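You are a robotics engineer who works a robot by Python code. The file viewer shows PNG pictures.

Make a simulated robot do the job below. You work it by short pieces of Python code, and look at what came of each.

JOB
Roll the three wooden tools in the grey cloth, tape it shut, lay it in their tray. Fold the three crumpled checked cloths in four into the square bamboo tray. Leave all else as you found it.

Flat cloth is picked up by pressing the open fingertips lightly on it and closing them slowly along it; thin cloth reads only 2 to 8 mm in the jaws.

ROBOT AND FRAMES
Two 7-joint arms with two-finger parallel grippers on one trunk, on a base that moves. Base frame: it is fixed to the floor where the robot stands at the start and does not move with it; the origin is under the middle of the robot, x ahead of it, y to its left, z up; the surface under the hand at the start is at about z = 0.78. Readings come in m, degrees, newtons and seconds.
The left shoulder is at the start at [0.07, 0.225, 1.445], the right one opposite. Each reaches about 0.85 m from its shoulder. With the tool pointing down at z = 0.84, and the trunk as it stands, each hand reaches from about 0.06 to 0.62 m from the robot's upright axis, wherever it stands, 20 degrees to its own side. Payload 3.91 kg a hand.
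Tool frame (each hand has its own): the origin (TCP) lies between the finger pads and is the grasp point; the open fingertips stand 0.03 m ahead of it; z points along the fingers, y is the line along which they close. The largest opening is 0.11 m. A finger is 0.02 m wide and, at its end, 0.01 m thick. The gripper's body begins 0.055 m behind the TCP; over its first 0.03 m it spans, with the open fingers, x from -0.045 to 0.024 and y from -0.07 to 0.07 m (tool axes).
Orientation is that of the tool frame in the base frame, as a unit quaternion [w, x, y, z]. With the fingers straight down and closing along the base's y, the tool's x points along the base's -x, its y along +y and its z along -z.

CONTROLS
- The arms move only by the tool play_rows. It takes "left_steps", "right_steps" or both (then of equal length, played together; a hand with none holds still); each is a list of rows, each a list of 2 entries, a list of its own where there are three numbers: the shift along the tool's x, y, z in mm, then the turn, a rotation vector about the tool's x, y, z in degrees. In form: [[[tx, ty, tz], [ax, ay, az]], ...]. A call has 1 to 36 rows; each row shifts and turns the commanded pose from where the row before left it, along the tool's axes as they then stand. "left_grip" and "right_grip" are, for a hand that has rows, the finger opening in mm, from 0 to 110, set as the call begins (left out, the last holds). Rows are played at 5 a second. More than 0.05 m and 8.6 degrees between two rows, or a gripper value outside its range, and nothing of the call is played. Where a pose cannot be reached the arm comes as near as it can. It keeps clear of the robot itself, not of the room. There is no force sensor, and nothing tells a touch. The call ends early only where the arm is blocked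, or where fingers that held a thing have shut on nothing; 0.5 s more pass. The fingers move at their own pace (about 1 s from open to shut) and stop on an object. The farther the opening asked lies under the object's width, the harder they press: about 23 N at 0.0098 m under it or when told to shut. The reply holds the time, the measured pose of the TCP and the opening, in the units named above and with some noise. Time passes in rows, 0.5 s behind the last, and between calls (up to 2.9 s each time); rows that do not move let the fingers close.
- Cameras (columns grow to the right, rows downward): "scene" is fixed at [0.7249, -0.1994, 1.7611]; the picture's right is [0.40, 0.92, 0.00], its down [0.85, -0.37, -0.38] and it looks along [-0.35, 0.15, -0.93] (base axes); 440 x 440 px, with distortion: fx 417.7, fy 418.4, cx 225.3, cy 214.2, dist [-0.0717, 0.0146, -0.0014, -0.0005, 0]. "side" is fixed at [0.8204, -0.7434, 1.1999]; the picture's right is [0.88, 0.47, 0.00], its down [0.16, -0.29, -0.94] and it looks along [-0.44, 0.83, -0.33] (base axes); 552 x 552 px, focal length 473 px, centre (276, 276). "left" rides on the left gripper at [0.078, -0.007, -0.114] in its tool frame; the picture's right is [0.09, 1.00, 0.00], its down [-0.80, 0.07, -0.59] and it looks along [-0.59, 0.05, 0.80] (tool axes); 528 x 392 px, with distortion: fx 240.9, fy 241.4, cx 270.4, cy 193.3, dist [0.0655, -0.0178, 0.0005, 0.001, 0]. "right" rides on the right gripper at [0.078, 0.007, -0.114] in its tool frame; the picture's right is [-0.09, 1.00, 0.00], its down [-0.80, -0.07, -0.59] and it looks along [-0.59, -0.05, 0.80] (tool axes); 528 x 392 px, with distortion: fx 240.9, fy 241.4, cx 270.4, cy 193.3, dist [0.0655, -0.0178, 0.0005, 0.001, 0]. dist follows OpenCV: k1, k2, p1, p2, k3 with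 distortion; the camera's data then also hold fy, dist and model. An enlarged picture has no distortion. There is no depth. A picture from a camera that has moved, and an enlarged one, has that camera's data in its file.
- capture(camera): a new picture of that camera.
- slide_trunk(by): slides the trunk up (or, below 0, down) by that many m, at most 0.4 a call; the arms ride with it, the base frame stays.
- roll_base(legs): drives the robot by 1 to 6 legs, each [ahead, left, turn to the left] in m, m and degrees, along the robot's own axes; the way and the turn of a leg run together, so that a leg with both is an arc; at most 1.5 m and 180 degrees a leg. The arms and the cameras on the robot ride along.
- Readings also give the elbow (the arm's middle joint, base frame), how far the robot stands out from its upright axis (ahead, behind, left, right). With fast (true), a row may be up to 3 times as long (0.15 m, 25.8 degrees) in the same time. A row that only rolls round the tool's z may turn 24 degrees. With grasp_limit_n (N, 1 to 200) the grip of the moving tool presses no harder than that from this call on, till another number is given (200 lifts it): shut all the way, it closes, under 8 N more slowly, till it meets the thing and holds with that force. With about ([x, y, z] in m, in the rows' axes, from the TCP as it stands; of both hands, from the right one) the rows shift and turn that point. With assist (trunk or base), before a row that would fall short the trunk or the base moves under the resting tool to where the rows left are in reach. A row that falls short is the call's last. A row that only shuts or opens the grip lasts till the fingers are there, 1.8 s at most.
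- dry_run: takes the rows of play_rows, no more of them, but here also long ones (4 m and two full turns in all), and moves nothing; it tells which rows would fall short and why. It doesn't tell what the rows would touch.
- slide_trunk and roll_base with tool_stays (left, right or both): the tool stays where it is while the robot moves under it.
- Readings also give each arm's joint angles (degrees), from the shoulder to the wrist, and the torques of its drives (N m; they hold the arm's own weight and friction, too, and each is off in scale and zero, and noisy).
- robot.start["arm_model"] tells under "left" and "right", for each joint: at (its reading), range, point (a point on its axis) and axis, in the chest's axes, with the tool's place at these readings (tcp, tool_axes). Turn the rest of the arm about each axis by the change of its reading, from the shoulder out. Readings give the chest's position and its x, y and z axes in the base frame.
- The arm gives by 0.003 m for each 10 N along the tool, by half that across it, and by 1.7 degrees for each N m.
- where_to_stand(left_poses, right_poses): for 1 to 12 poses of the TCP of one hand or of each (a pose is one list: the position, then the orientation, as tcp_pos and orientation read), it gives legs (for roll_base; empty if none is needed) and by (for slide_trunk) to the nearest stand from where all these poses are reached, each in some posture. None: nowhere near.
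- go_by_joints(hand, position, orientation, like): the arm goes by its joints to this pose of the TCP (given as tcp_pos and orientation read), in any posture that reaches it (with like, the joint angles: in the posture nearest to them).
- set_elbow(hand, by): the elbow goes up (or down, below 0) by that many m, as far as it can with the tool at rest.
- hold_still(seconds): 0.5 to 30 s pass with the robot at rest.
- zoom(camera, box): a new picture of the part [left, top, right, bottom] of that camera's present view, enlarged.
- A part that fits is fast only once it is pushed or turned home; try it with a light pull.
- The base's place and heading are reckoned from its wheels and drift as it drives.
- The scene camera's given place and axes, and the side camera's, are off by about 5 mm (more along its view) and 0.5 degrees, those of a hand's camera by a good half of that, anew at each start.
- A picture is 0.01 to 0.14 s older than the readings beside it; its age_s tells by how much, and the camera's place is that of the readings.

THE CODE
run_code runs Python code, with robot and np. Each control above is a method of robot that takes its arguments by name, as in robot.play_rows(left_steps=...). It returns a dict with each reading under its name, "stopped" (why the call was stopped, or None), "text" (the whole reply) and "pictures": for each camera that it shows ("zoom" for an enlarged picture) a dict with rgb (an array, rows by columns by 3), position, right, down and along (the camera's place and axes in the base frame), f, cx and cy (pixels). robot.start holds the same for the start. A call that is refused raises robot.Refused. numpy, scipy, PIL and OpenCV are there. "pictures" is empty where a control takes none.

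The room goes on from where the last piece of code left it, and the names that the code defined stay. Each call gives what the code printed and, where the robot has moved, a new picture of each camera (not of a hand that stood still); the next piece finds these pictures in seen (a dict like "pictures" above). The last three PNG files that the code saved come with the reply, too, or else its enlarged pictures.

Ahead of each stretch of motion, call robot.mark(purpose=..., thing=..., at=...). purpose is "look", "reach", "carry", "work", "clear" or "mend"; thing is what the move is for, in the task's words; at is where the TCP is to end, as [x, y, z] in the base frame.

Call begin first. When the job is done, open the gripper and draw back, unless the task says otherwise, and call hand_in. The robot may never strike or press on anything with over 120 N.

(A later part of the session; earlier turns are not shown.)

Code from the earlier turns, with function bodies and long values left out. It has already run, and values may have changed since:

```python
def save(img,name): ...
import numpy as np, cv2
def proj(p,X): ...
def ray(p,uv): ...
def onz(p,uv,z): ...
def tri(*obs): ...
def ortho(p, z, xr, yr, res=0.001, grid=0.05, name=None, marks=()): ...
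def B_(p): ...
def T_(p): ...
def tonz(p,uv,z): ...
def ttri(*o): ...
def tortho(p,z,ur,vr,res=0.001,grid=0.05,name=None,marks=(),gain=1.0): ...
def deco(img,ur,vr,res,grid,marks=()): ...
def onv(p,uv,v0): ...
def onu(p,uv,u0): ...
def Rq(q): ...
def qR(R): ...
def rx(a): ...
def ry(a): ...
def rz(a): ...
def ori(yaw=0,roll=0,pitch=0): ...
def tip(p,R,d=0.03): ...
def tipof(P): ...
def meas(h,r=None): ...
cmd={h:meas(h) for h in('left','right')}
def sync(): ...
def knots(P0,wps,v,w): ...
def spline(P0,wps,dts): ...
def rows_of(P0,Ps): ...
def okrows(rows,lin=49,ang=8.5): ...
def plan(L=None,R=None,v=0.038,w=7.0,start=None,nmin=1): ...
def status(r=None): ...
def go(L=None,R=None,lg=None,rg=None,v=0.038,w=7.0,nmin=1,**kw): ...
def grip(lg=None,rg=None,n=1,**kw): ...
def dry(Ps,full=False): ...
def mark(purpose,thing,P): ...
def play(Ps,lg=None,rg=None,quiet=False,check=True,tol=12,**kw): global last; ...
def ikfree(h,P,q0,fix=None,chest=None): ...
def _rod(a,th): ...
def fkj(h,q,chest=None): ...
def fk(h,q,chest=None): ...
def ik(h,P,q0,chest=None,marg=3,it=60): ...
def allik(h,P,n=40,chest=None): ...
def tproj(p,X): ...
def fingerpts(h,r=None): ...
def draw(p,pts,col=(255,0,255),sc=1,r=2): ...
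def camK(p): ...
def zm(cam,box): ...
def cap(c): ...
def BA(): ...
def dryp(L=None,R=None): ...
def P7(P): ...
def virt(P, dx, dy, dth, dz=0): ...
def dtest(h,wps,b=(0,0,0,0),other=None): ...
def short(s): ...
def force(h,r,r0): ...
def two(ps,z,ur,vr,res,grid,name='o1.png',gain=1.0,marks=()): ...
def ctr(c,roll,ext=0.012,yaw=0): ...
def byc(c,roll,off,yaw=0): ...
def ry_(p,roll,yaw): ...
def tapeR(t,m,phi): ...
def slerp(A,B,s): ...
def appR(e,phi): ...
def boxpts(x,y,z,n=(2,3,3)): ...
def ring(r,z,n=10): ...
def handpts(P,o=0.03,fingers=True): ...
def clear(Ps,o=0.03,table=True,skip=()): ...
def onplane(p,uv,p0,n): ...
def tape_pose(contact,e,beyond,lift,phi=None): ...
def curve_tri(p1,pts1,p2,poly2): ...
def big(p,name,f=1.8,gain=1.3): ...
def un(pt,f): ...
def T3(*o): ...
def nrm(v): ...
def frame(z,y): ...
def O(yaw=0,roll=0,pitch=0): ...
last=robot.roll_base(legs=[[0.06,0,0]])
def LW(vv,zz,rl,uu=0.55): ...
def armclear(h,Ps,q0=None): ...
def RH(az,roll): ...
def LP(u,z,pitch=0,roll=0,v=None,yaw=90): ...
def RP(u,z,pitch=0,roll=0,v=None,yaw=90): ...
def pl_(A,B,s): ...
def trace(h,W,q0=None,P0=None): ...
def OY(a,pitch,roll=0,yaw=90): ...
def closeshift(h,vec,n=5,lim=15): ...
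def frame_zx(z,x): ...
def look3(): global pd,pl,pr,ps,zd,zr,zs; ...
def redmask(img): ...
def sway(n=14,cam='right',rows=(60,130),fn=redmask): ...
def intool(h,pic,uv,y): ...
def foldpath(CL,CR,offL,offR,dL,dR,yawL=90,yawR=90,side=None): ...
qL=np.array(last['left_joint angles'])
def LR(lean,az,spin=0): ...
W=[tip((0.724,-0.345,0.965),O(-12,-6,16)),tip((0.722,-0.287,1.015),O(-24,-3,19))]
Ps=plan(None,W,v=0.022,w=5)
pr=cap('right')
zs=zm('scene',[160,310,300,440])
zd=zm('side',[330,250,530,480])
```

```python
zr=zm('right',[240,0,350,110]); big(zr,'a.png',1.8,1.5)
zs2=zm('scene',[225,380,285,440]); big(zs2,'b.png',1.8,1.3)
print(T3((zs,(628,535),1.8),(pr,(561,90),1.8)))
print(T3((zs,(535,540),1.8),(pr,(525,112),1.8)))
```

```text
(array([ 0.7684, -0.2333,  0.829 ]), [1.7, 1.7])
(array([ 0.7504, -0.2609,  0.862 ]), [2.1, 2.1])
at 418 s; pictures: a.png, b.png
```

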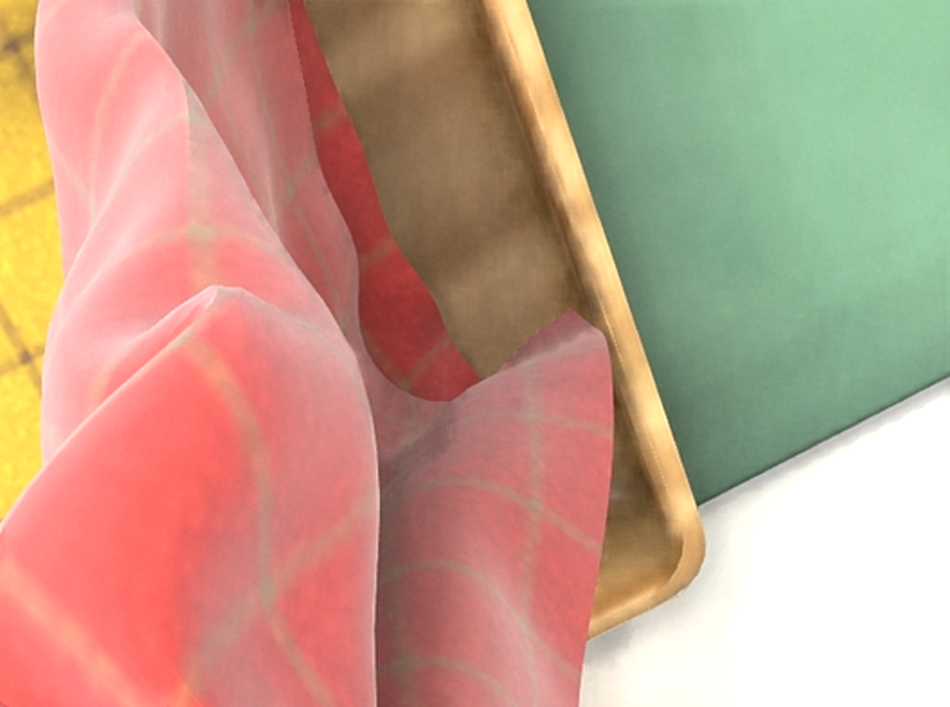

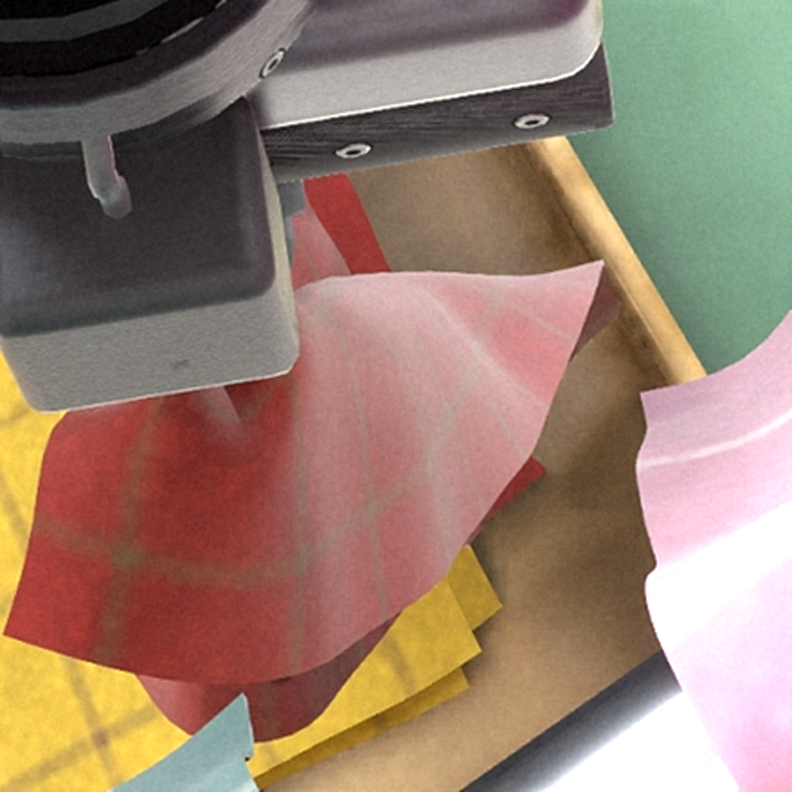

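```python
print(T3((zs2,(620,312),1.8),(zr,(572,310),1.8)))
for q in ((572,310),(500,370),(440,401),(385,378),(358,325),(357,255),(320,170)):
    print(q,tonz(zr,un(q,1.8),0.795))
print('low',tonz(zs2,un((545,472),1.8),0.788))
```

```text
(array([ 0.7778, -0.2336,  0.8077]), [2.1, 2.1])
(572, 310) [ 0.7842 -0.2354  0.795 ]
(500, 370) [ 0.7876 -0.2522  0.795 ]
(440, 401) [ 0.787  -0.2653  0.795 ]
(385, 378) [ 0.7771 -0.2731  0.795 ]
(358, 325) [ 0.7652 -0.2733  0.795 ]
(357, 255) [ 0.7538 -0.2679  0.795 ]
(320, 170) [ 0.7376 -0.2675  0.795 ]
low [ 0.7936 -0.2546  0.788 ]
at 418 s; pictures: none, as the robot has not moved
```

```python
qL=np.array(last['left_joint angles'])
for b in ((0,0,0,0),(0,0,0,-0.05)):
  res=[]
  for lean,az in ((40,115),(50,115),(58,115),(40,130),(50,130),(58,130),(45,145),(55,145)):
    for spin in (0,90,-90):
      R=LR(lean,az,spin); q=qL.copy(); P0=cmd['left']; es=[]; m=999
      for p in ((0.70,-0.16,0.89),(0.745,-0.248,0.828),(0.782,-0.254,0.824),(0.79,-0.277,0.813)):
        P=virt(tip(p,R),*b)
        for s in np.linspace(0,1,9)[1:]: q,e=ik('left',pl_(P0,P,s),q); es.append(e)
        P0=P
      res.append((round(max(es),1),lean,az,spin,np.round(q).astype(int).tolist()))
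  res.sort(key=lambda r:(r[0]>0.3,r[0] if r[0]>0.3 else -r[4][3])); print(b); [print('   ',r) for r in res[:9]]
print(np.round(cmd['left'][1],2)); print(np.round(LR(50,120,0),2))
```

```text
(0, 0, 0, 0)
    (np.float64(0.1), 55, 145, 90, [49, -6, -98, 36, 4, -15, 164])
    (np.float64(0.1), 55, 145, -90, [61, -12, -135, 36, 4, -17, 26])
    (np.float64(0.2), 50, 130, 90, [53, -7, -97, 31, -9, 1, 158])
    (np.float64(0.2), 50, 130, -90, [62, -10, -129, 31, 2, 2, 11])
    (np.float64(0.2), 50, 130, 0, [34, -19, -10, 29, -17, -22, 158])
    (np.float64(0.2), 58, 130, 90, [49, -6, -96, 29, 1, 5, 155])
    (np.float64(0.2), 58, 130, -90, [57, -10, -131, 28, 13, 2, 11])
    (np.float64(0.2), 58, 130, 0, [33, -18, -6, 25, -22, -11, 154])
    (np.float64(0.2), 40, 130, 90, [63, -16, -129, 24, -13, 9, 12])
(0, 0, 0, -0.05)
    (np.float64(0.1), 55, 145, 0, [20, -20, -21, 52, -1, -24, 167])
    (np.float64(0.1), 55, 145, 90, [54, 1, -98, 52, -1, -23, 167])
    (np.float64(0.1), 55, 145, -90, [71, -6, -130, 52, 0, -23, 25])
    (np.float64(0.1), 50, 130, -90, [71, -3, -125, 49, -3, -4, 11])
    (np.float64(0.1), 58, 130, 90, [55, 3, -96, 49, -2, -4, 158])
    (np.float64(0.1), 50, 130, 90, [59, 1, -97, 48, -13, -7, 162])
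    (np.float64(0.1), 58, 130, -90, [67, -2, -128, 48, 9, -6, 9])
    (np.float64(0.1), 58, 130, 0, [24, -20, -6, 46, -22, -25, 155])
    (np.float64(0.1), 40, 130, 90, [73, -8, -124, 43, -17, 2, 13])
[[-0.89  0.41  0.21]
 [ 0.42  0.91  0.  ]
 [-0.19  0.09 -0.98]]
[[ 0.32 -0.87  0.38]
 [-0.56 -0.5  -0.66]
 [ 0.77  0.   -0.64]]
at 418 s; pictures: none, as the robot has not moved
```

```python
for lean,az,spin in ((50,132,0),(48,135,-30),(52,135,0)):
    R=LR(lean,az,spin)
    Lw=[tip((0.665,0.02,0.92),slerp(cmd['left'][1],R,0.55)),tip((0.70,-0.16,0.885),R),tip((0.738,-0.24,0.838),R)+(0.025,)]
    more=[tip((0.747,-0.251,0.829),R),tip((0.782,-0.254,0.824),R),tip((0.79,-0.277,0.813),R)]
    print(lean,az,spin,dtest('left',[w[:2] for w in Lw]+more))
    Ps=plan(Lw+more,None); clear(Ps,0.0); armclear('left',Ps['left'])
    trace('left',[w[:2] for w in Lw]+more)
```

```text
50 132 0 left hand would fall short: row 3, 4, 5, 6 (row 3: the arm would meet the robot's body; short b
clear mm {'left': {'wall': 36, 'btrayL': 6, 'btrayF': 26, 'bodyz': 51}}
left forearm clear mm {'towels': 56} q end [ 32. -20. -10.  31. -15. -22. 158.] 0.0
   [0.665 0.02  0.92 ] [ 37.  44. -44.  89. -70. -12. 169.] 0.0 elb [0.38 0.31 1.17]
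   [ 0.7   -0.16   0.885] [ -0. -13.  -4.  88. -33. -47. 165.] 0.0 elb [0.24 0.04 1.04]
   [ 0.738 -0.24   0.838] [ 12. -17. -12.  64. -18. -36. 158.] 0.0 elb [0.3  0.02 1.06]
   [ 0.747 -0.251  0.829] [ 15. -18. -12.  58. -17. -33. 158.] 0.1 elb [0.32 0.01 1.07]
   [ 0.782 -0.254  0.824] [ 25. -18.  -9.  44. -17. -29. 158.] 0.0 elb [0.36 0.01 1.09]
   [ 0.79  -0.277  0.813] [ 32. -20. -10.  31. -15. -22. 158.] 0.1 elb [0.39 0.   1.11]
48 135 -30 ok
clear mm {'left': {'wall': 33, 'btrayL': 2, 'btrayF': 26, 'bodyz': 48}}
left forearm clear mm {} q end [  65.  -13. -138.   34.   -0.   -3.  -36.] 0.1
   [0.665 0.02  0.92 ] [  93.   42. -135.  114.  -18.  -44.   25.] 0.0 elb [0.46 0.3  1.33]
   [ 0.7   -0.16   0.885] [  90.   13. -144.   91.    8.  -24.  -38.] 0.0 elb [0.52 0.17 1.32]
   [ 0.738 -0.24   0.838] [  77.   -1. -139.   65.    2.  -18.  -34.] 0.0 elb [0.52 0.09 1.26]
   [ 0.747 -0.251  0.829] [  75.   -4. -139.   59.    2.  -15.  -34.] 0.1 elb [0.51 0.08 1.24]
   [ 0.782 -0.254  0.824] [  71.   -7. -139.   47.    1.   -7.  -34.] 0.0 elb [0.5  0.06 1.23]
   [ 0.79  -0.277  0.813] [  65.  -13. -139.   33.    0.   -3.  -34.] 0.0 elb [0.48 0.03 1.2 ]
52 135 0 left hand would fall short: row 3, 4, 5, 6 (row 3: the arm would meet the robot's body; short b
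clear mm {'left': {'btrayL': 6, 'btrayF': 26, 'bodyz': 47}}
left forearm clear mm {'towels': 59} q end [ 30. -20. -12.  33. -13. -19. 160.] 0.0
   [0.665 0.02  0.92 ] [ 36.  45. -44.  90. -68. -11. 169.] 0.0 elb [0.37 0.31 1.16]
   [ 0.7   -0.16   0.885] [ -2. -13.  -6.  89. -29. -44. 165.] 0.0 elb [0.23 0.04 1.04]
   [ 0.738 -0.24   0.838] [ 10. -17. -13.  65. -15. -33. 159.] 0.0 elb [0.29 0.02 1.06]
   [ 0.747 -0.251  0.829] [ 13. -18. -12.  59. -14. -30. 158.] 0.1 elb [0.31 0.01 1.06]
   [ 0.782 -0.254  0.824] [ 23. -18. -10.  46. -15. -26. 158.] 0.0 elb [0.35 0.01 1.08]
   [ 0.79  -0.277  0.813] [ 30. -20. -12.  33. -13. -19. 160.] 0.0 elb [0.38 0.   1.1 ]
at 418 s; pictures: scene, side
```

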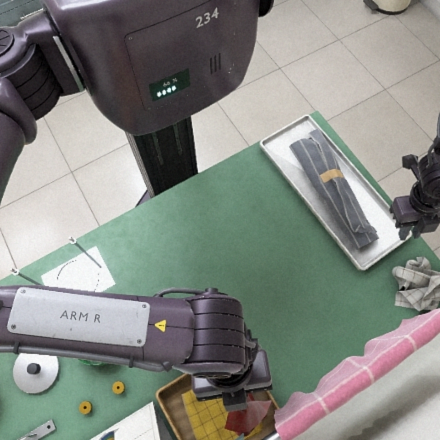

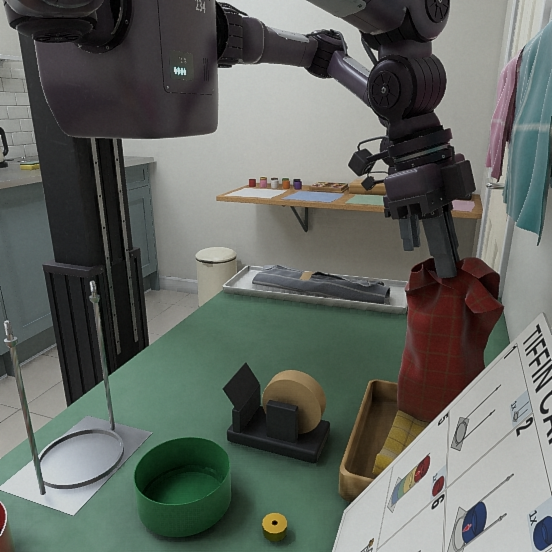

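```python
for lean,az,spin in ((44,135,180),(47,135,180),(42,140,180)):
    R=LR(lean,az,spin)
    Lw=[tip((0.665,0.02,0.92),slerp(cmd['left'][1],R,0.55)),tip((0.70,-0.16,0.885),R),tip((0.738,-0.24,0.84),R)+(0.025,)]
    more=[tip((0.747,-0.251,0.83),R),tip((0.782,-0.254,0.826),R),tip((0.79,-0.277,0.814),R)]
    print(lean,az,spin,dtest('left',[w[:2] for w in Lw]+more))
    Ps=plan(Lw+more,None); clear(Ps,0.0); armclear('left',Ps['left'])
    trace('left',[w[:2] for w in Lw]+more)
    XL=np.vstack([handpts(P,0) for P in Ps['left']]); XR=handpts(cmd['right'],0)
    print('hand-hand',np.linalg.norm(XL[:,None]-XR[None],axis=2).min())
```

```text
44 135 180 left hand would fall short: row 3, 4, 5, 6 (row 3: the arm would meet the robot's body; short b
clear mm {'left': {'wall': 35, 'btrayL': 5, 'btrayF': 26, 'bodyz': 63}}
left forearm clear mm {'towels': 61} q end [ 34. -20. -17.  32. -10. -28. 166.] 0.0
   [0.665 0.02  0.92 ] [ 30.  36. -30.  89. -79. -25. 169.] 0.2 elb [0.37 0.28 1.13]
   [ 0.7   -0.16   0.885] [  1. -10. -11.  89. -25. -53. 169.] 0.0 elb [0.25 0.05 1.04]
   [ 0.738 -0.24   0.84 ] [ 14. -14. -19.  65. -12. -42. 166.] 0.0 elb [0.31 0.03 1.06]
   [ 0.747 -0.251  0.83 ] [ 17. -16. -19.  59. -11. -39. 165.] 0.1 elb [0.33 0.02 1.07]
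   [ 0.782 -0.254  0.826] [ 26. -17. -17.  46. -12. -34. 165.] 0.0 elb [0.37 0.01 1.09]
   [ 0.79  -0.277  0.814] [ 34. -20. -17.  32. -10. -28. 166.] 0.2 elb [ 0.4  -0.    1.11]
hand-hand 0.020442088047511353
47 135 180 ok
clear mm {'left': {'wall': 38, 'btrayL': 5, 'btrayF': 26, 'bodyz': 46}}
left forearm clear mm {} q end [  58.   -8. -111.   33.   -9.   -4.   87.] 0.2
   [0.665 0.02  0.92 ] [  82.   53. -113.  109.  -32.  -22.   99.] 0.0 elb [0.42 0.33 1.3 ]
   [ 0.7   -0.16   0.885] [  70.   28. -114.   91.   -7.  -24.   87.] 0.0 elb [0.48 0.23 1.24]
   [ 0.738 -0.24   0.84 ] [  64.    9. -112.   66.   -7.  -18.   88.] 0.0 elb [0.49 0.14 1.2 ]
   [ 0.747 -0.251  0.83 ] [  62.    5. -112.   59.   -7.  -16.   88.] 0.1 elb [0.49 0.12 1.19]
   [ 0.782 -0.254  0.826] [  62.   -0. -111.   47.   -8.   -9.   88.] 0.0 elb [0.49 0.09 1.19]
   [ 0.79  -0.277  0.814] [  59.   -9. -111.   33.   -9.   -4.   87.] 0.0 elb [0.47 0.04 1.18]
hand-hand 0.07061164785603352
42 140 180 left hand would fall short: row 3, 4, 5, 6 (row 3: the arm would meet the robot's body; short b
clear mm {'left': {'wall': 40, 'btrayL': 5, 'btrayF': 26, 'bodyz': 66}}
left forearm clear mm {'towels': 67} q end [ 31. -20. -20.  36.  -5. -30. 169.] 7.0
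   [0.665 0.02  0.92 ] [ 26.  32. -24.  91. -81. -32. 169.] 2.4 elb [0.36 0.26 1.11]
   [ 0.7   -0.16   0.885] [  1.  -9. -16.  91. -15. -55. 169.] 0.0 elb [0.25 0.05 1.04]
   [ 0.738 -0.24   0.84 ] [ 14. -15. -23.  65.  -5. -43. 168.] 0.0 elb [0.31 0.02 1.06]
   [ 0.747 -0.251  0.83 ] [ 17. -16. -23.  59.  -4. -40. 168.] 0.1 elb [0.33 0.02 1.07]
   [ 0.782 -0.254  0.826] [ 26. -18. -20.  46.  -6. -36. 168.] 0.0 elb [0.37 0.01 1.09]
   [ 0.79  -0.277  0.814] [ 31. -20. -20.  36.  -5. -30. 169.] 7.0 elb [ 0.39 -0.    1.11]
hand-hand 0.014184193232632685
at 418 s; pictures: scene, side
```

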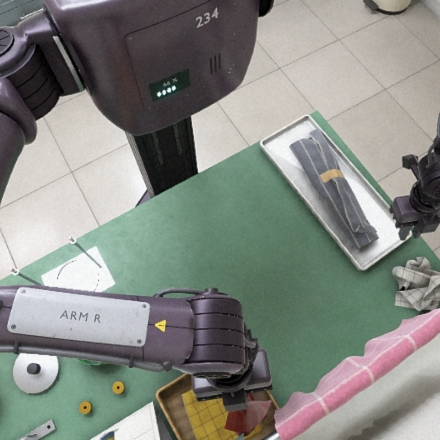

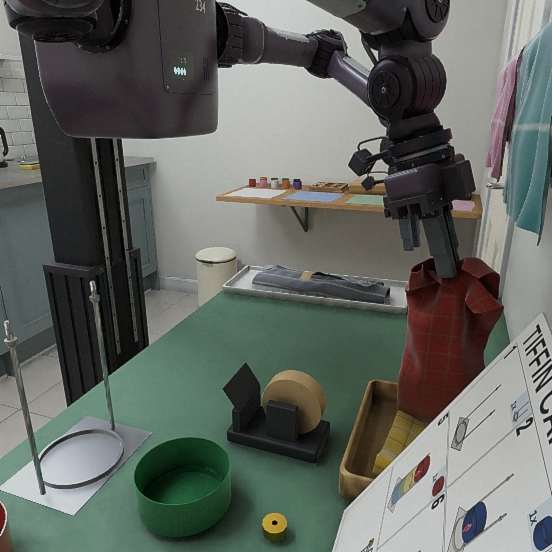

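```python
RG=LR(47,135,180)
Lw=[tip((0.665,0.02,0.92),slerp(cmd['left'][1],RG,0.55)),tip((0.70,-0.16,0.885),RG),tip((0.738,-0.24,0.84),RG)+(0.025,)]
Ps=plan(Lw,None); clear(Ps,0.0); print(len(Ps['left']))
mark('mend','red checked cloth',Lw[-1])
play(Ps,lg=0)
pl=cap('left'); big(pl,'a.png',1.8,1.3)
zr=zm('right',[240,0,370,110]); big(zr,'b.png',1.8,1.5)
zs2=zm('scene',[215,360,295,440]); big(zs2,'c.png',1.8,1.3)
```

```text
clear mm {'left': {'btrayL': 12, 'bodyz': 72}}
15
  left tip [ 0.7379 -0.2406  0.8384] err mm [ 0.  -0.7 -1.5] deg [ 0.3  0.2 -0.3] open 0.0 elb [0.49 0.14 1.2 ] q [  64   10 -111   67   -8  -19   87]
  right tip [ 0.7214 -0.2893  1.0146] err mm [-0.4 -2.4 -0.3] deg [0.1 0.3 0.1] open 3.0 elb [ 0.47 -0.51  1.36] q [  98   37 -107   98  -70  -13  172]
  t 422.2 chest [0.1763, -0.0956, 1.3354] stopped None
at 422 s; pictures: scene, left, side, a.png, b.png, c.png
```

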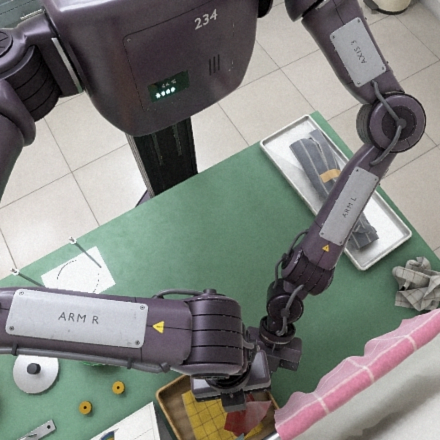

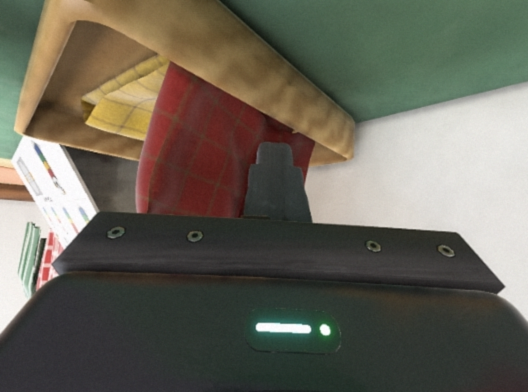

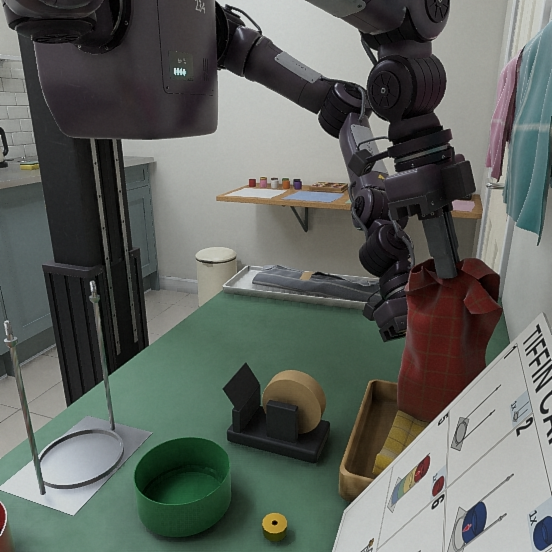

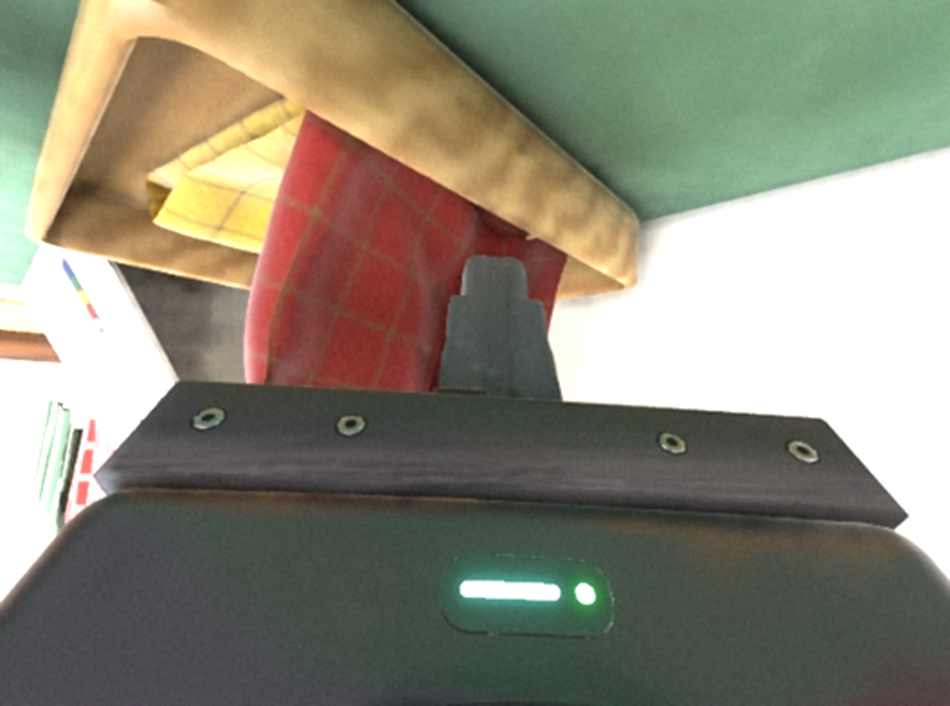

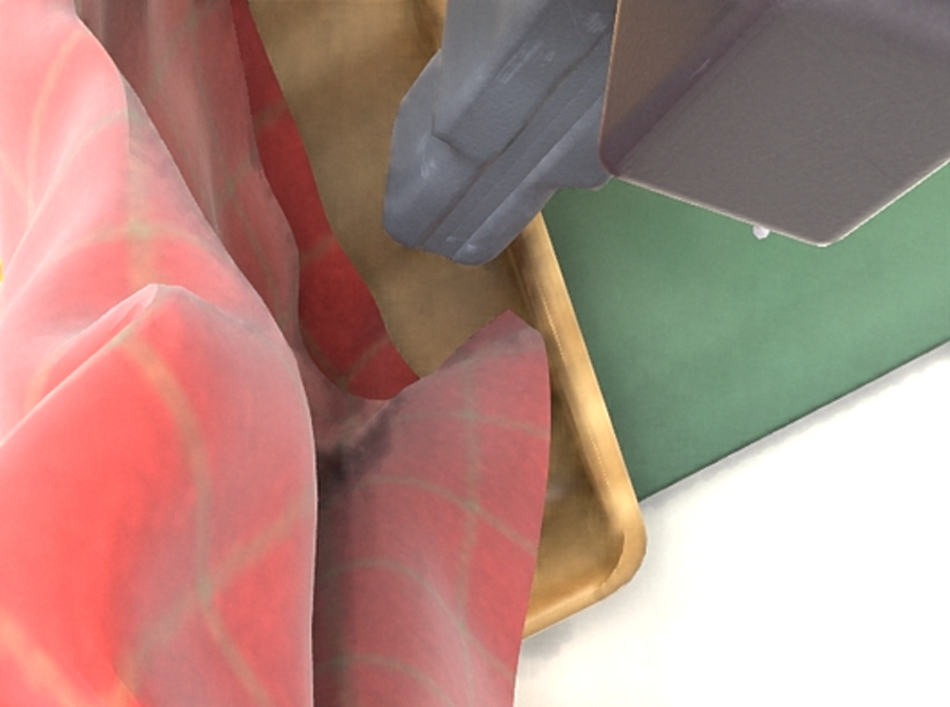

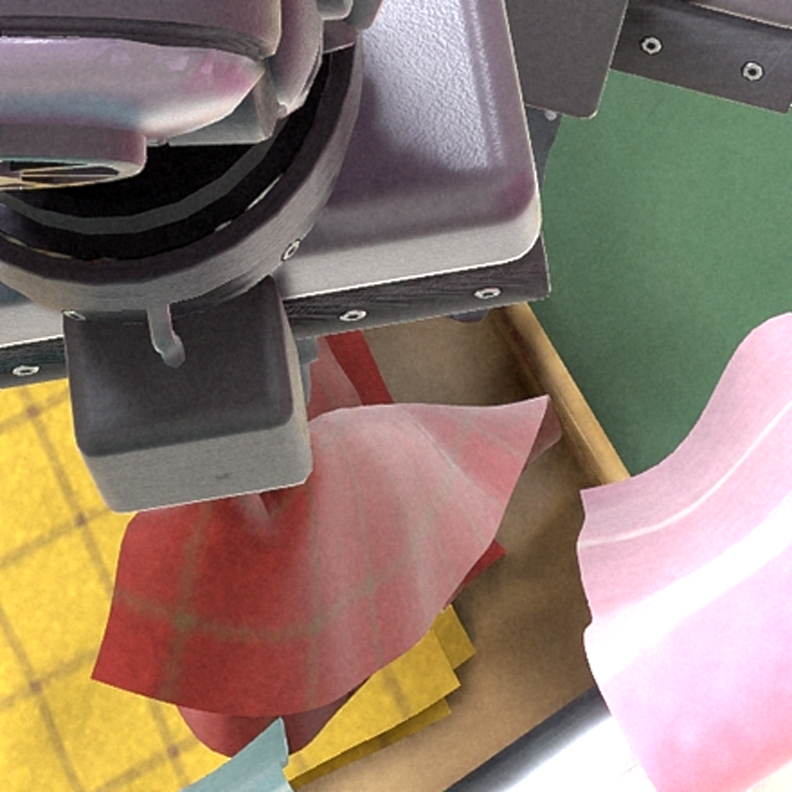

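```python
Lw=[tip((0.76,-0.252,0.833),RG),tip((0.786,-0.257,0.829),RG),tip((0.79,-0.272,0.821),RG)]
Rw=[tip((0.722,-0.288,1.014),O(-23,-3,19)),tip((0.724,-0.295,1.007),O(-21,-3,19)),tip((0.728,-0.325,0.985),O(-16,-4,17))]
Ps=plan(Lw,Rw,v=0.014,w=4); clear(Ps,0.002); print(len(Ps['left']))
mark('mend','red checked cloth',Lw[-1])
play(Ps)
pl=cap('left'); big(pl,'a.png',1.8,1.3)
zr=zm('right',[240,0,440,170]); big(zr,'b.png',1.8,1.5)
zs2=zm('scene',[200,350,295,440]); big(zs2,'c.png',1.8,1.3)
```

```text
clear mm {'left': {'wall': 38, 'btrayL': 7, 'btrayF': 27, 'bodyz': 53}, 'right': {'towels': 5, 'bodyz': 278}}
8
  left tip [ 0.7899 -0.272   0.8188] err mm [ 0.1 -0.  -2.1] deg [ 0.3  0.2 -0.3] open 0.0 elb [0.48 0.06 1.18] q [  60   -4 -108   40  -10   -7   85]
  right tip [ 0.7281 -0.3251  0.9855] err mm [ 0.2 -0.2  0.5] deg [ 0.2  0.  -0. ] open 3.0 elb [ 0.47 -0.52  1.36] q [  97   39 -112   94  -65  -12  159]
  t 424.9 chest [0.1766, -0.096, 1.3348] stopped None
at 426 s; pictures: scene, right, left, side, a.png, b.png, c.png
```

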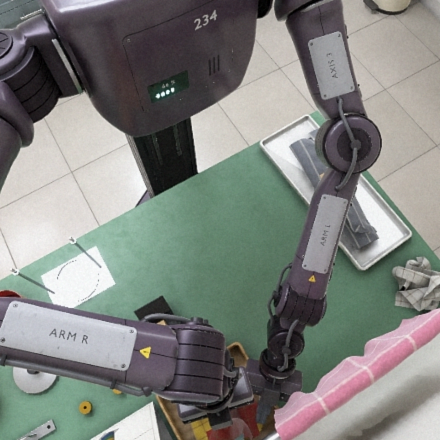

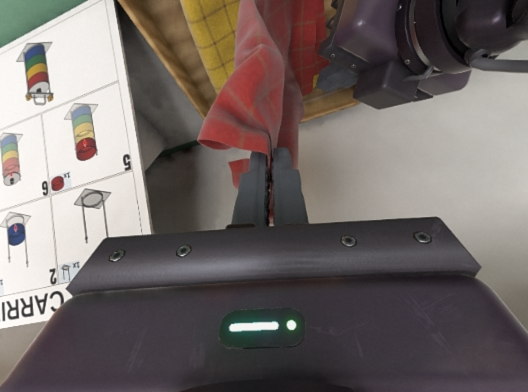

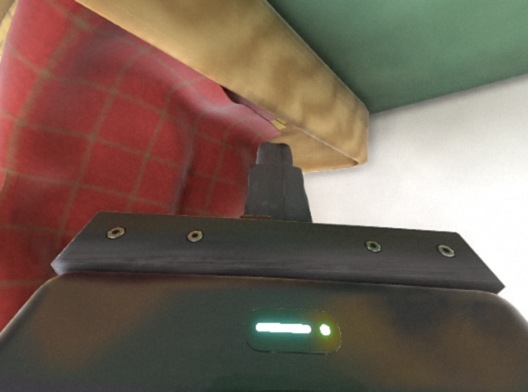

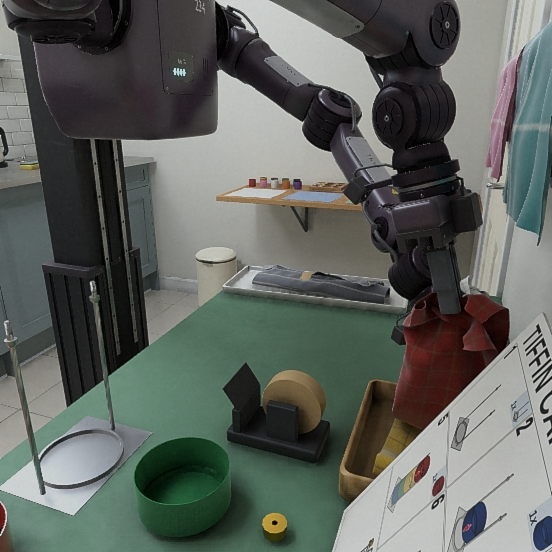

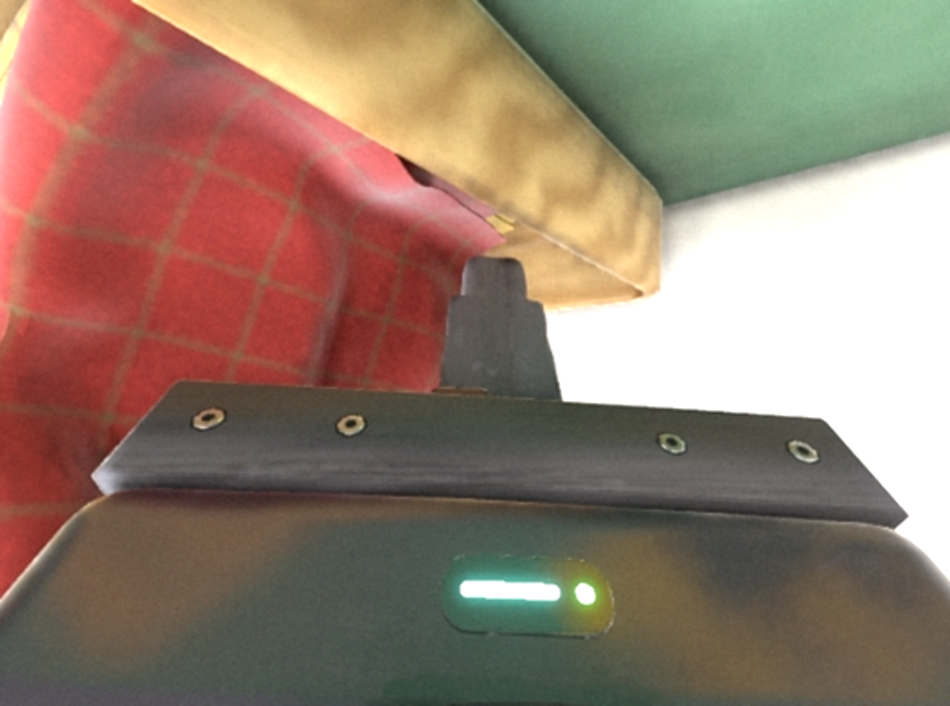

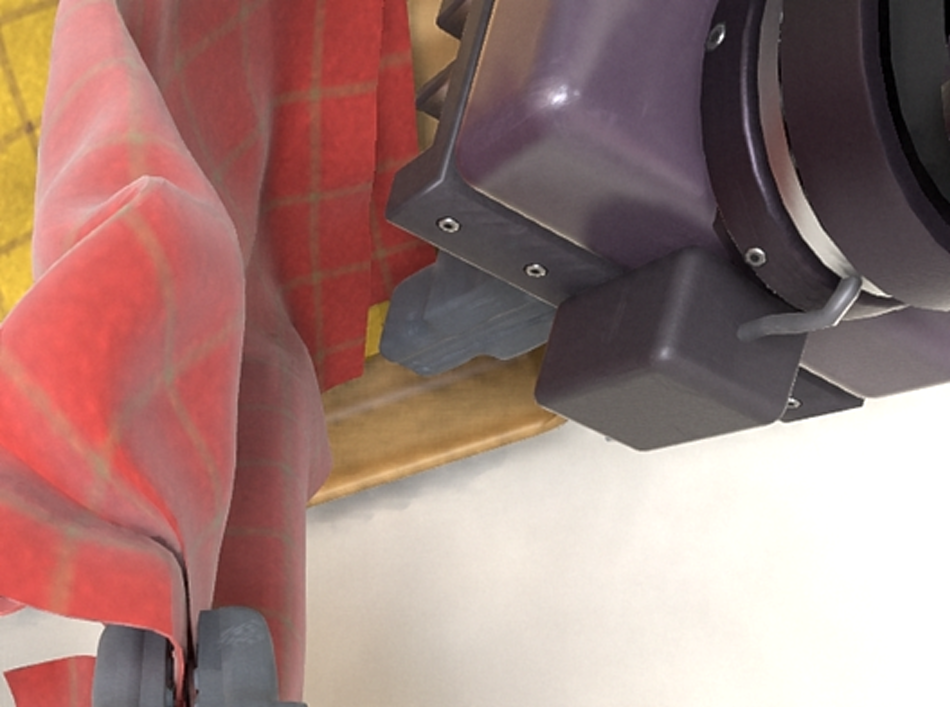

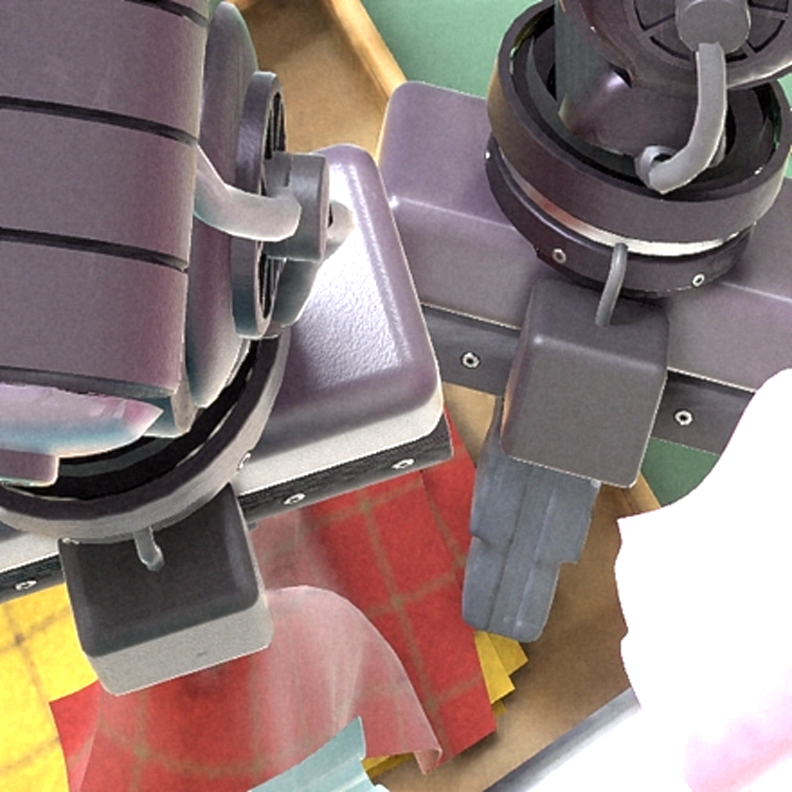

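```python
RG2=LR(46,133,180)
Lw=[tip((0.778,-0.284,0.819),RG2),tip((0.768,-0.299,0.814),RG2)]
Rw=[tip((0.729,-0.352,0.966),O(-12,-5,16)),tip((0.729,-0.38,0.942),O(-8,-5,14))]
print(dtest('left',Lw+[tip((0.768,-0.299,0.803),RG2),tip((0.756,-0.279,0.803),RG2)]))
clear({'left':[tip((0.756,-0.279,0.803),RG2)]},0.0)
Ps=plan(Lw,Rw,v=0.016,w=4); clear(Ps,0.002); print(len(Ps['left']))
mark('mend','red checked cloth',Lw[-1])
play(Ps)
pl=cap('left'); big(pl,'a.png',1.8,1.3)
zr=zm('right',[300,0,528,190]); big(zr,'b.png',1.8,1.5)
zs2=zm('scene',[195,350,290,440]); big(zs2,'c.png',1.8,1.3)
```

```text
ok
clear mm {'left': {'btrayL': 6, 'btrayN': 28, 'bodyz': 38}}
clear mm {'left': {'wall': 40, 'btrayL': 13, 'btrayN': 32, 'btrayF': 30, 'bodyz': 49}, 'right': {'towels': 6, 'bodyz': 234}}
6
  left tip [ 0.7669 -0.3002  0.8121] err mm [-1.  -1.1 -1.8] deg [-0.1  0.2 -0.1] open 0.0 elb [0.47 0.05 1.18] q [  59   -8 -111   39  -10   -8   87]
  right tip [ 0.7292 -0.3797  0.942 ] err mm [0.2 0.1 0. ] deg [0.4 0.1 0.1] open 3.0 elb [ 0.46 -0.53  1.34] q [  94   42 -116   88  -60  -10  143]
  t 427.2 chest [0.1767, -0.0968, 1.3349] stopped None
at 428 s; pictures: scene, right, left, side, a.png, b.png, c.png
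```

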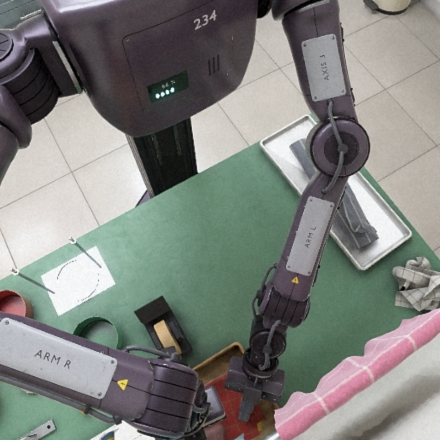

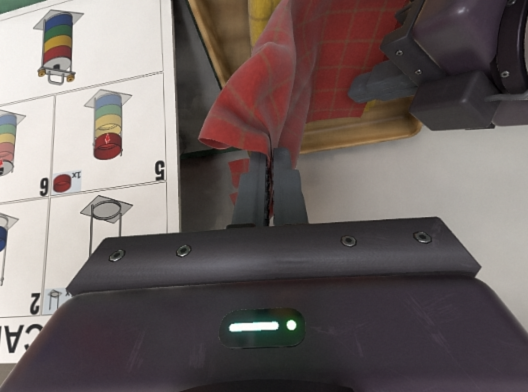

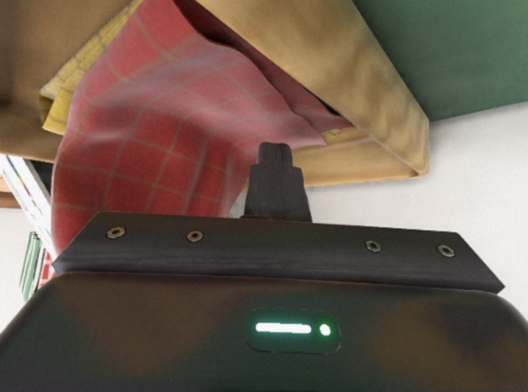

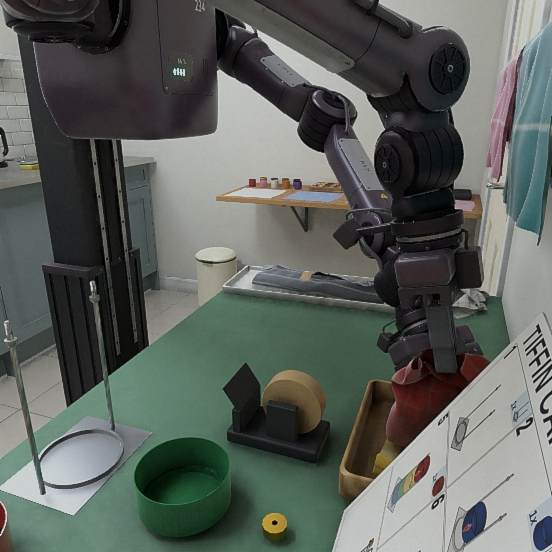

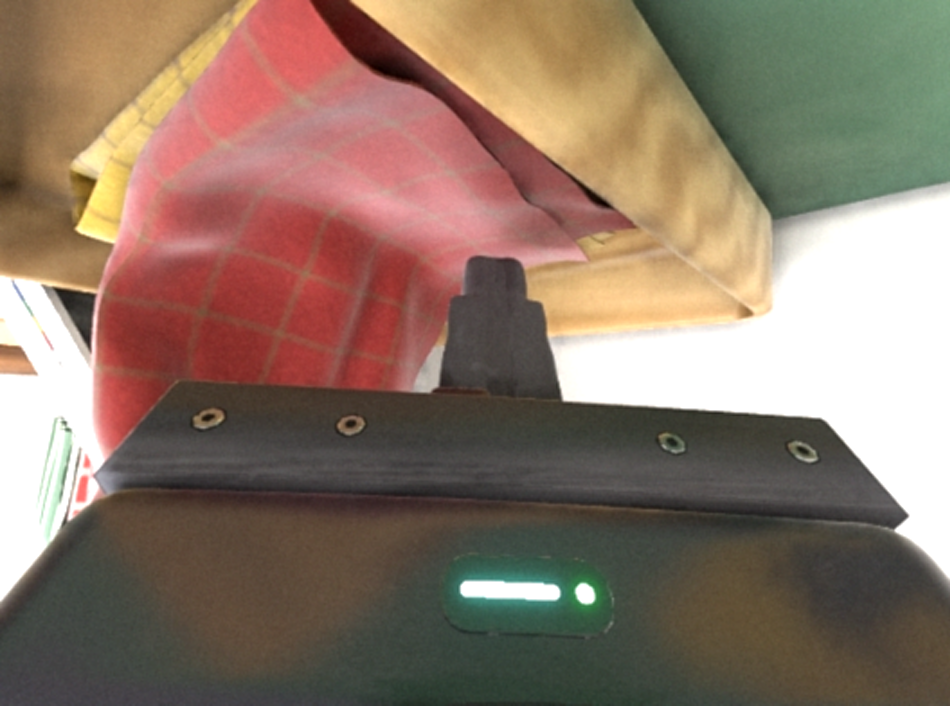

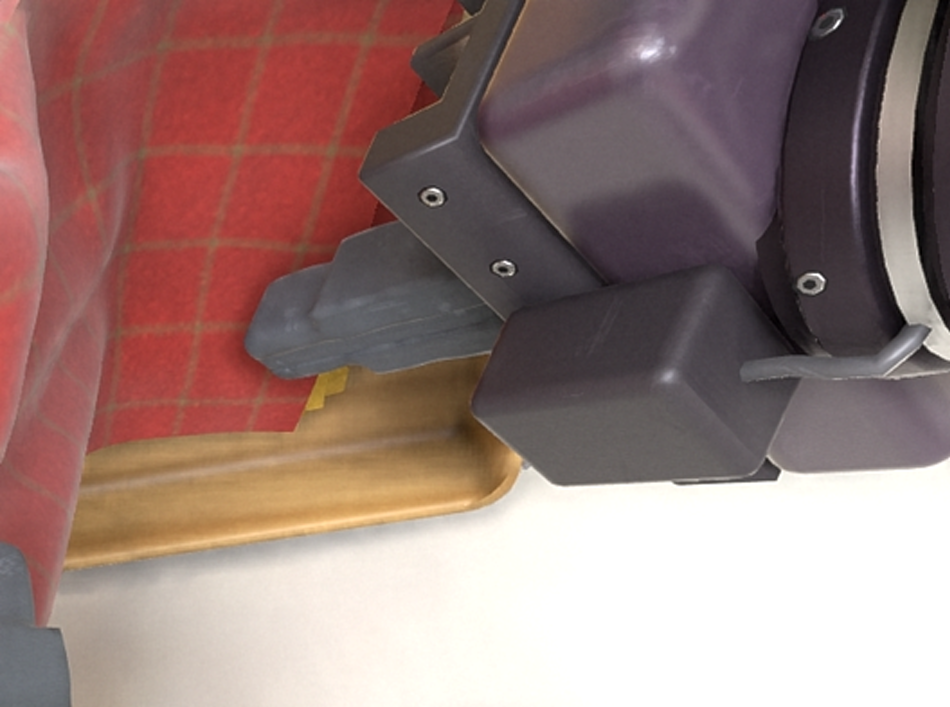

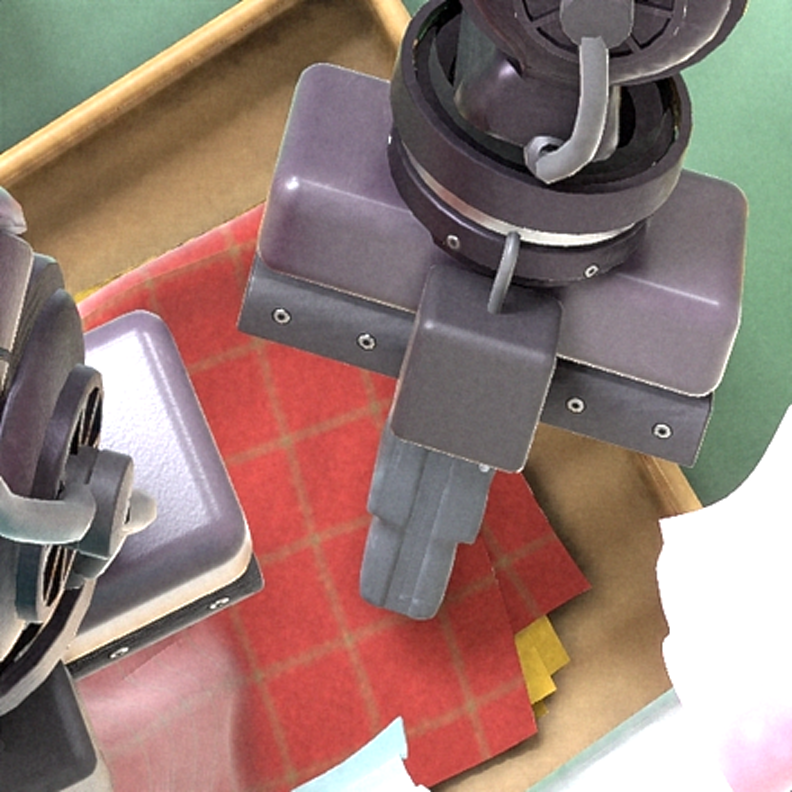

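```python
zl=zm('left',[170,50,360,190]); big(zl,'a.png',1.8,1.4)
print('topfar',T3((zs2,(537,735),1.8),(pl,(590,261),1.8),(zr,(296,431),1.8)))
print('low',tonz(zs2,un((592,588),1.8),0.788))
print(T3((zs2,(343,634),1.8),(zr,(198,329),1.8)),T3((zs2,(316,537),1.8),(zr,(214,243),1.8)))
print(np.round(fingerpts('left'),4))
```

```text
topfar (array([ 0.816 , -0.2887,  0.7919]), [0.7, 0.9, 0.4])
low [ 0.7961 -0.2578  0.788 ]
(array([ 0.7715, -0.3187,  0.7958]), [1.0, 1.0]) (array([ 0.7495, -0.3131,  0.7908]), [1.1, 1.1])
[[ 0.7621 -0.2951  0.805 ]
 [ 0.7548 -0.3019  0.805 ]
 [ 0.7716 -0.3053  0.8193]
 [ 0.7643 -0.3121  0.8194]
 [ 0.7621 -0.2951  0.805 ]
 [ 0.7695 -0.2883  0.8049]
 [ 0.7716 -0.3053  0.8193]
 [ 0.779  -0.2985  0.8193]]
at 428 s; pictures: a.png
```

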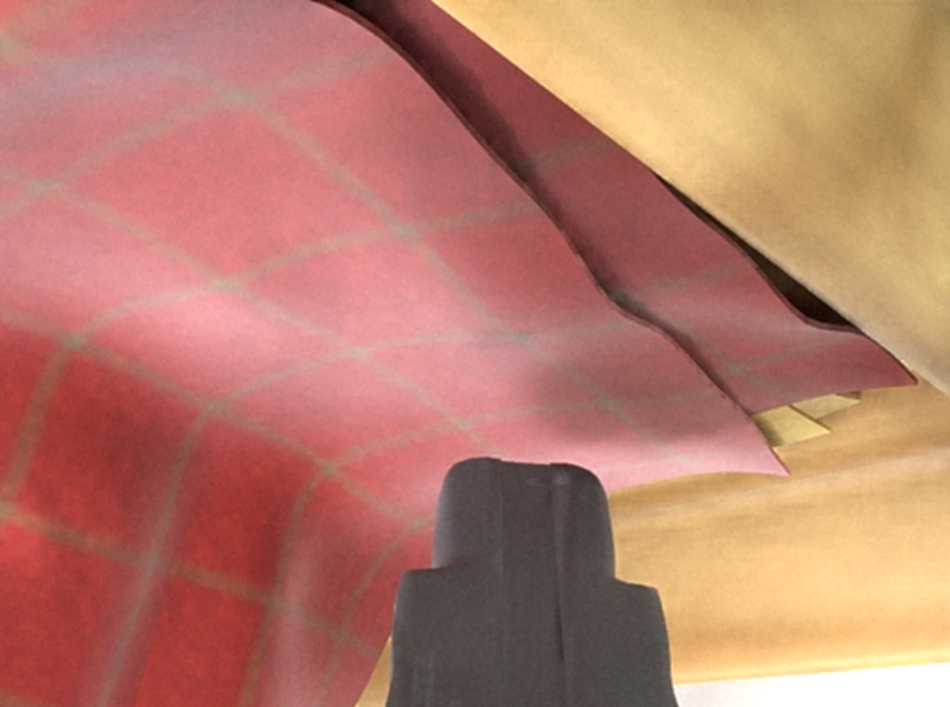

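```python
for sq in ((343,634),(316,537),(287,440)):
    for lq in ((458,425),(355,352),(228,285),(40,190)):
        X,e=T3((zs2,sq,1.8),(zl,lq,1.8))
        if max(e)<2.5: print(sq,lq,X,e)
for lq in ((612,408),(520,340),(400,230)): print(lq,[tonz(zl,un(lq,1.8),z) for z in (0.793,0.796)])
```

```text
(343, 634) (458, 425) [ 0.7714 -0.318   0.7919] [0.2, 0.2]
(316, 537) (355, 352) [ 0.7484 -0.3125  0.7908] [0.8, 0.8]
(287, 440) (228, 285) [ 0.7253 -0.3068  0.7931] [0.5, 0.5]
(612, 408) [array([ 0.7768, -0.2939,  0.793 ]), array([ 0.7711, -0.2892,  0.796 ])]
(520, 340) [array([ 0.7543, -0.2899,  0.793 ]), array([ 0.7497, -0.2854,  0.796 ])]
(400, 230) [array([ 0.7289, -0.2828,  0.793 ]), array([ 0.7255, -0.2786,  0.796 ])]
at 428 s; pictures: none, as the robot has not moved
```

```python
Ps={'left':[tip((0.768,-0.300,0.806),RG2),tip((0.768,-0.300,0.8012),RG2),tip((0.767,-0.299,0.8005),RG2),tip((0.764,-0.294,0.8005),RG2),tip((0.761,-0.289,0.8005),RG2),tip((0.758,-0.284,0.8005),RG2)]}
clear(Ps,0.0)
mark('mend','red checked cloth',Ps['left'][-1])
play(Ps)
zl=zm('left',[170,50,360,190]); big(zl,'a.png',1.8,1.4)
zs2=zm('scene',[195,350,290,440]); big(zs2,'c.png',1.8,1.3)
```

```text
clear mm {'left': {'btrayL': 9, 'btrayN': 27, 'bodyz': 35}}
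  left tip [ 0.7575 -0.2844  0.7986] err mm [-0.5 -0.4 -1.8] deg [-0.   0.2 -0. ] open 0.0 elb [0.47 0.06 1.17] q [  58   -5 -111   42   -8   -9   85]
  right tip [ 0.7289 -0.3799  0.942 ] err mm [-0.  -0.1  0. ] deg [0.4 0.1 0.1] open 3.0 elb [ 0.46 -0.53  1.34] q [  94   43 -116   88  -60  -10  143]
  t 429.2 chest [0.1764, -0.0963, 1.3349] stopped None
at 430 s; pictures: scene, left, side, a.png, c.png
```

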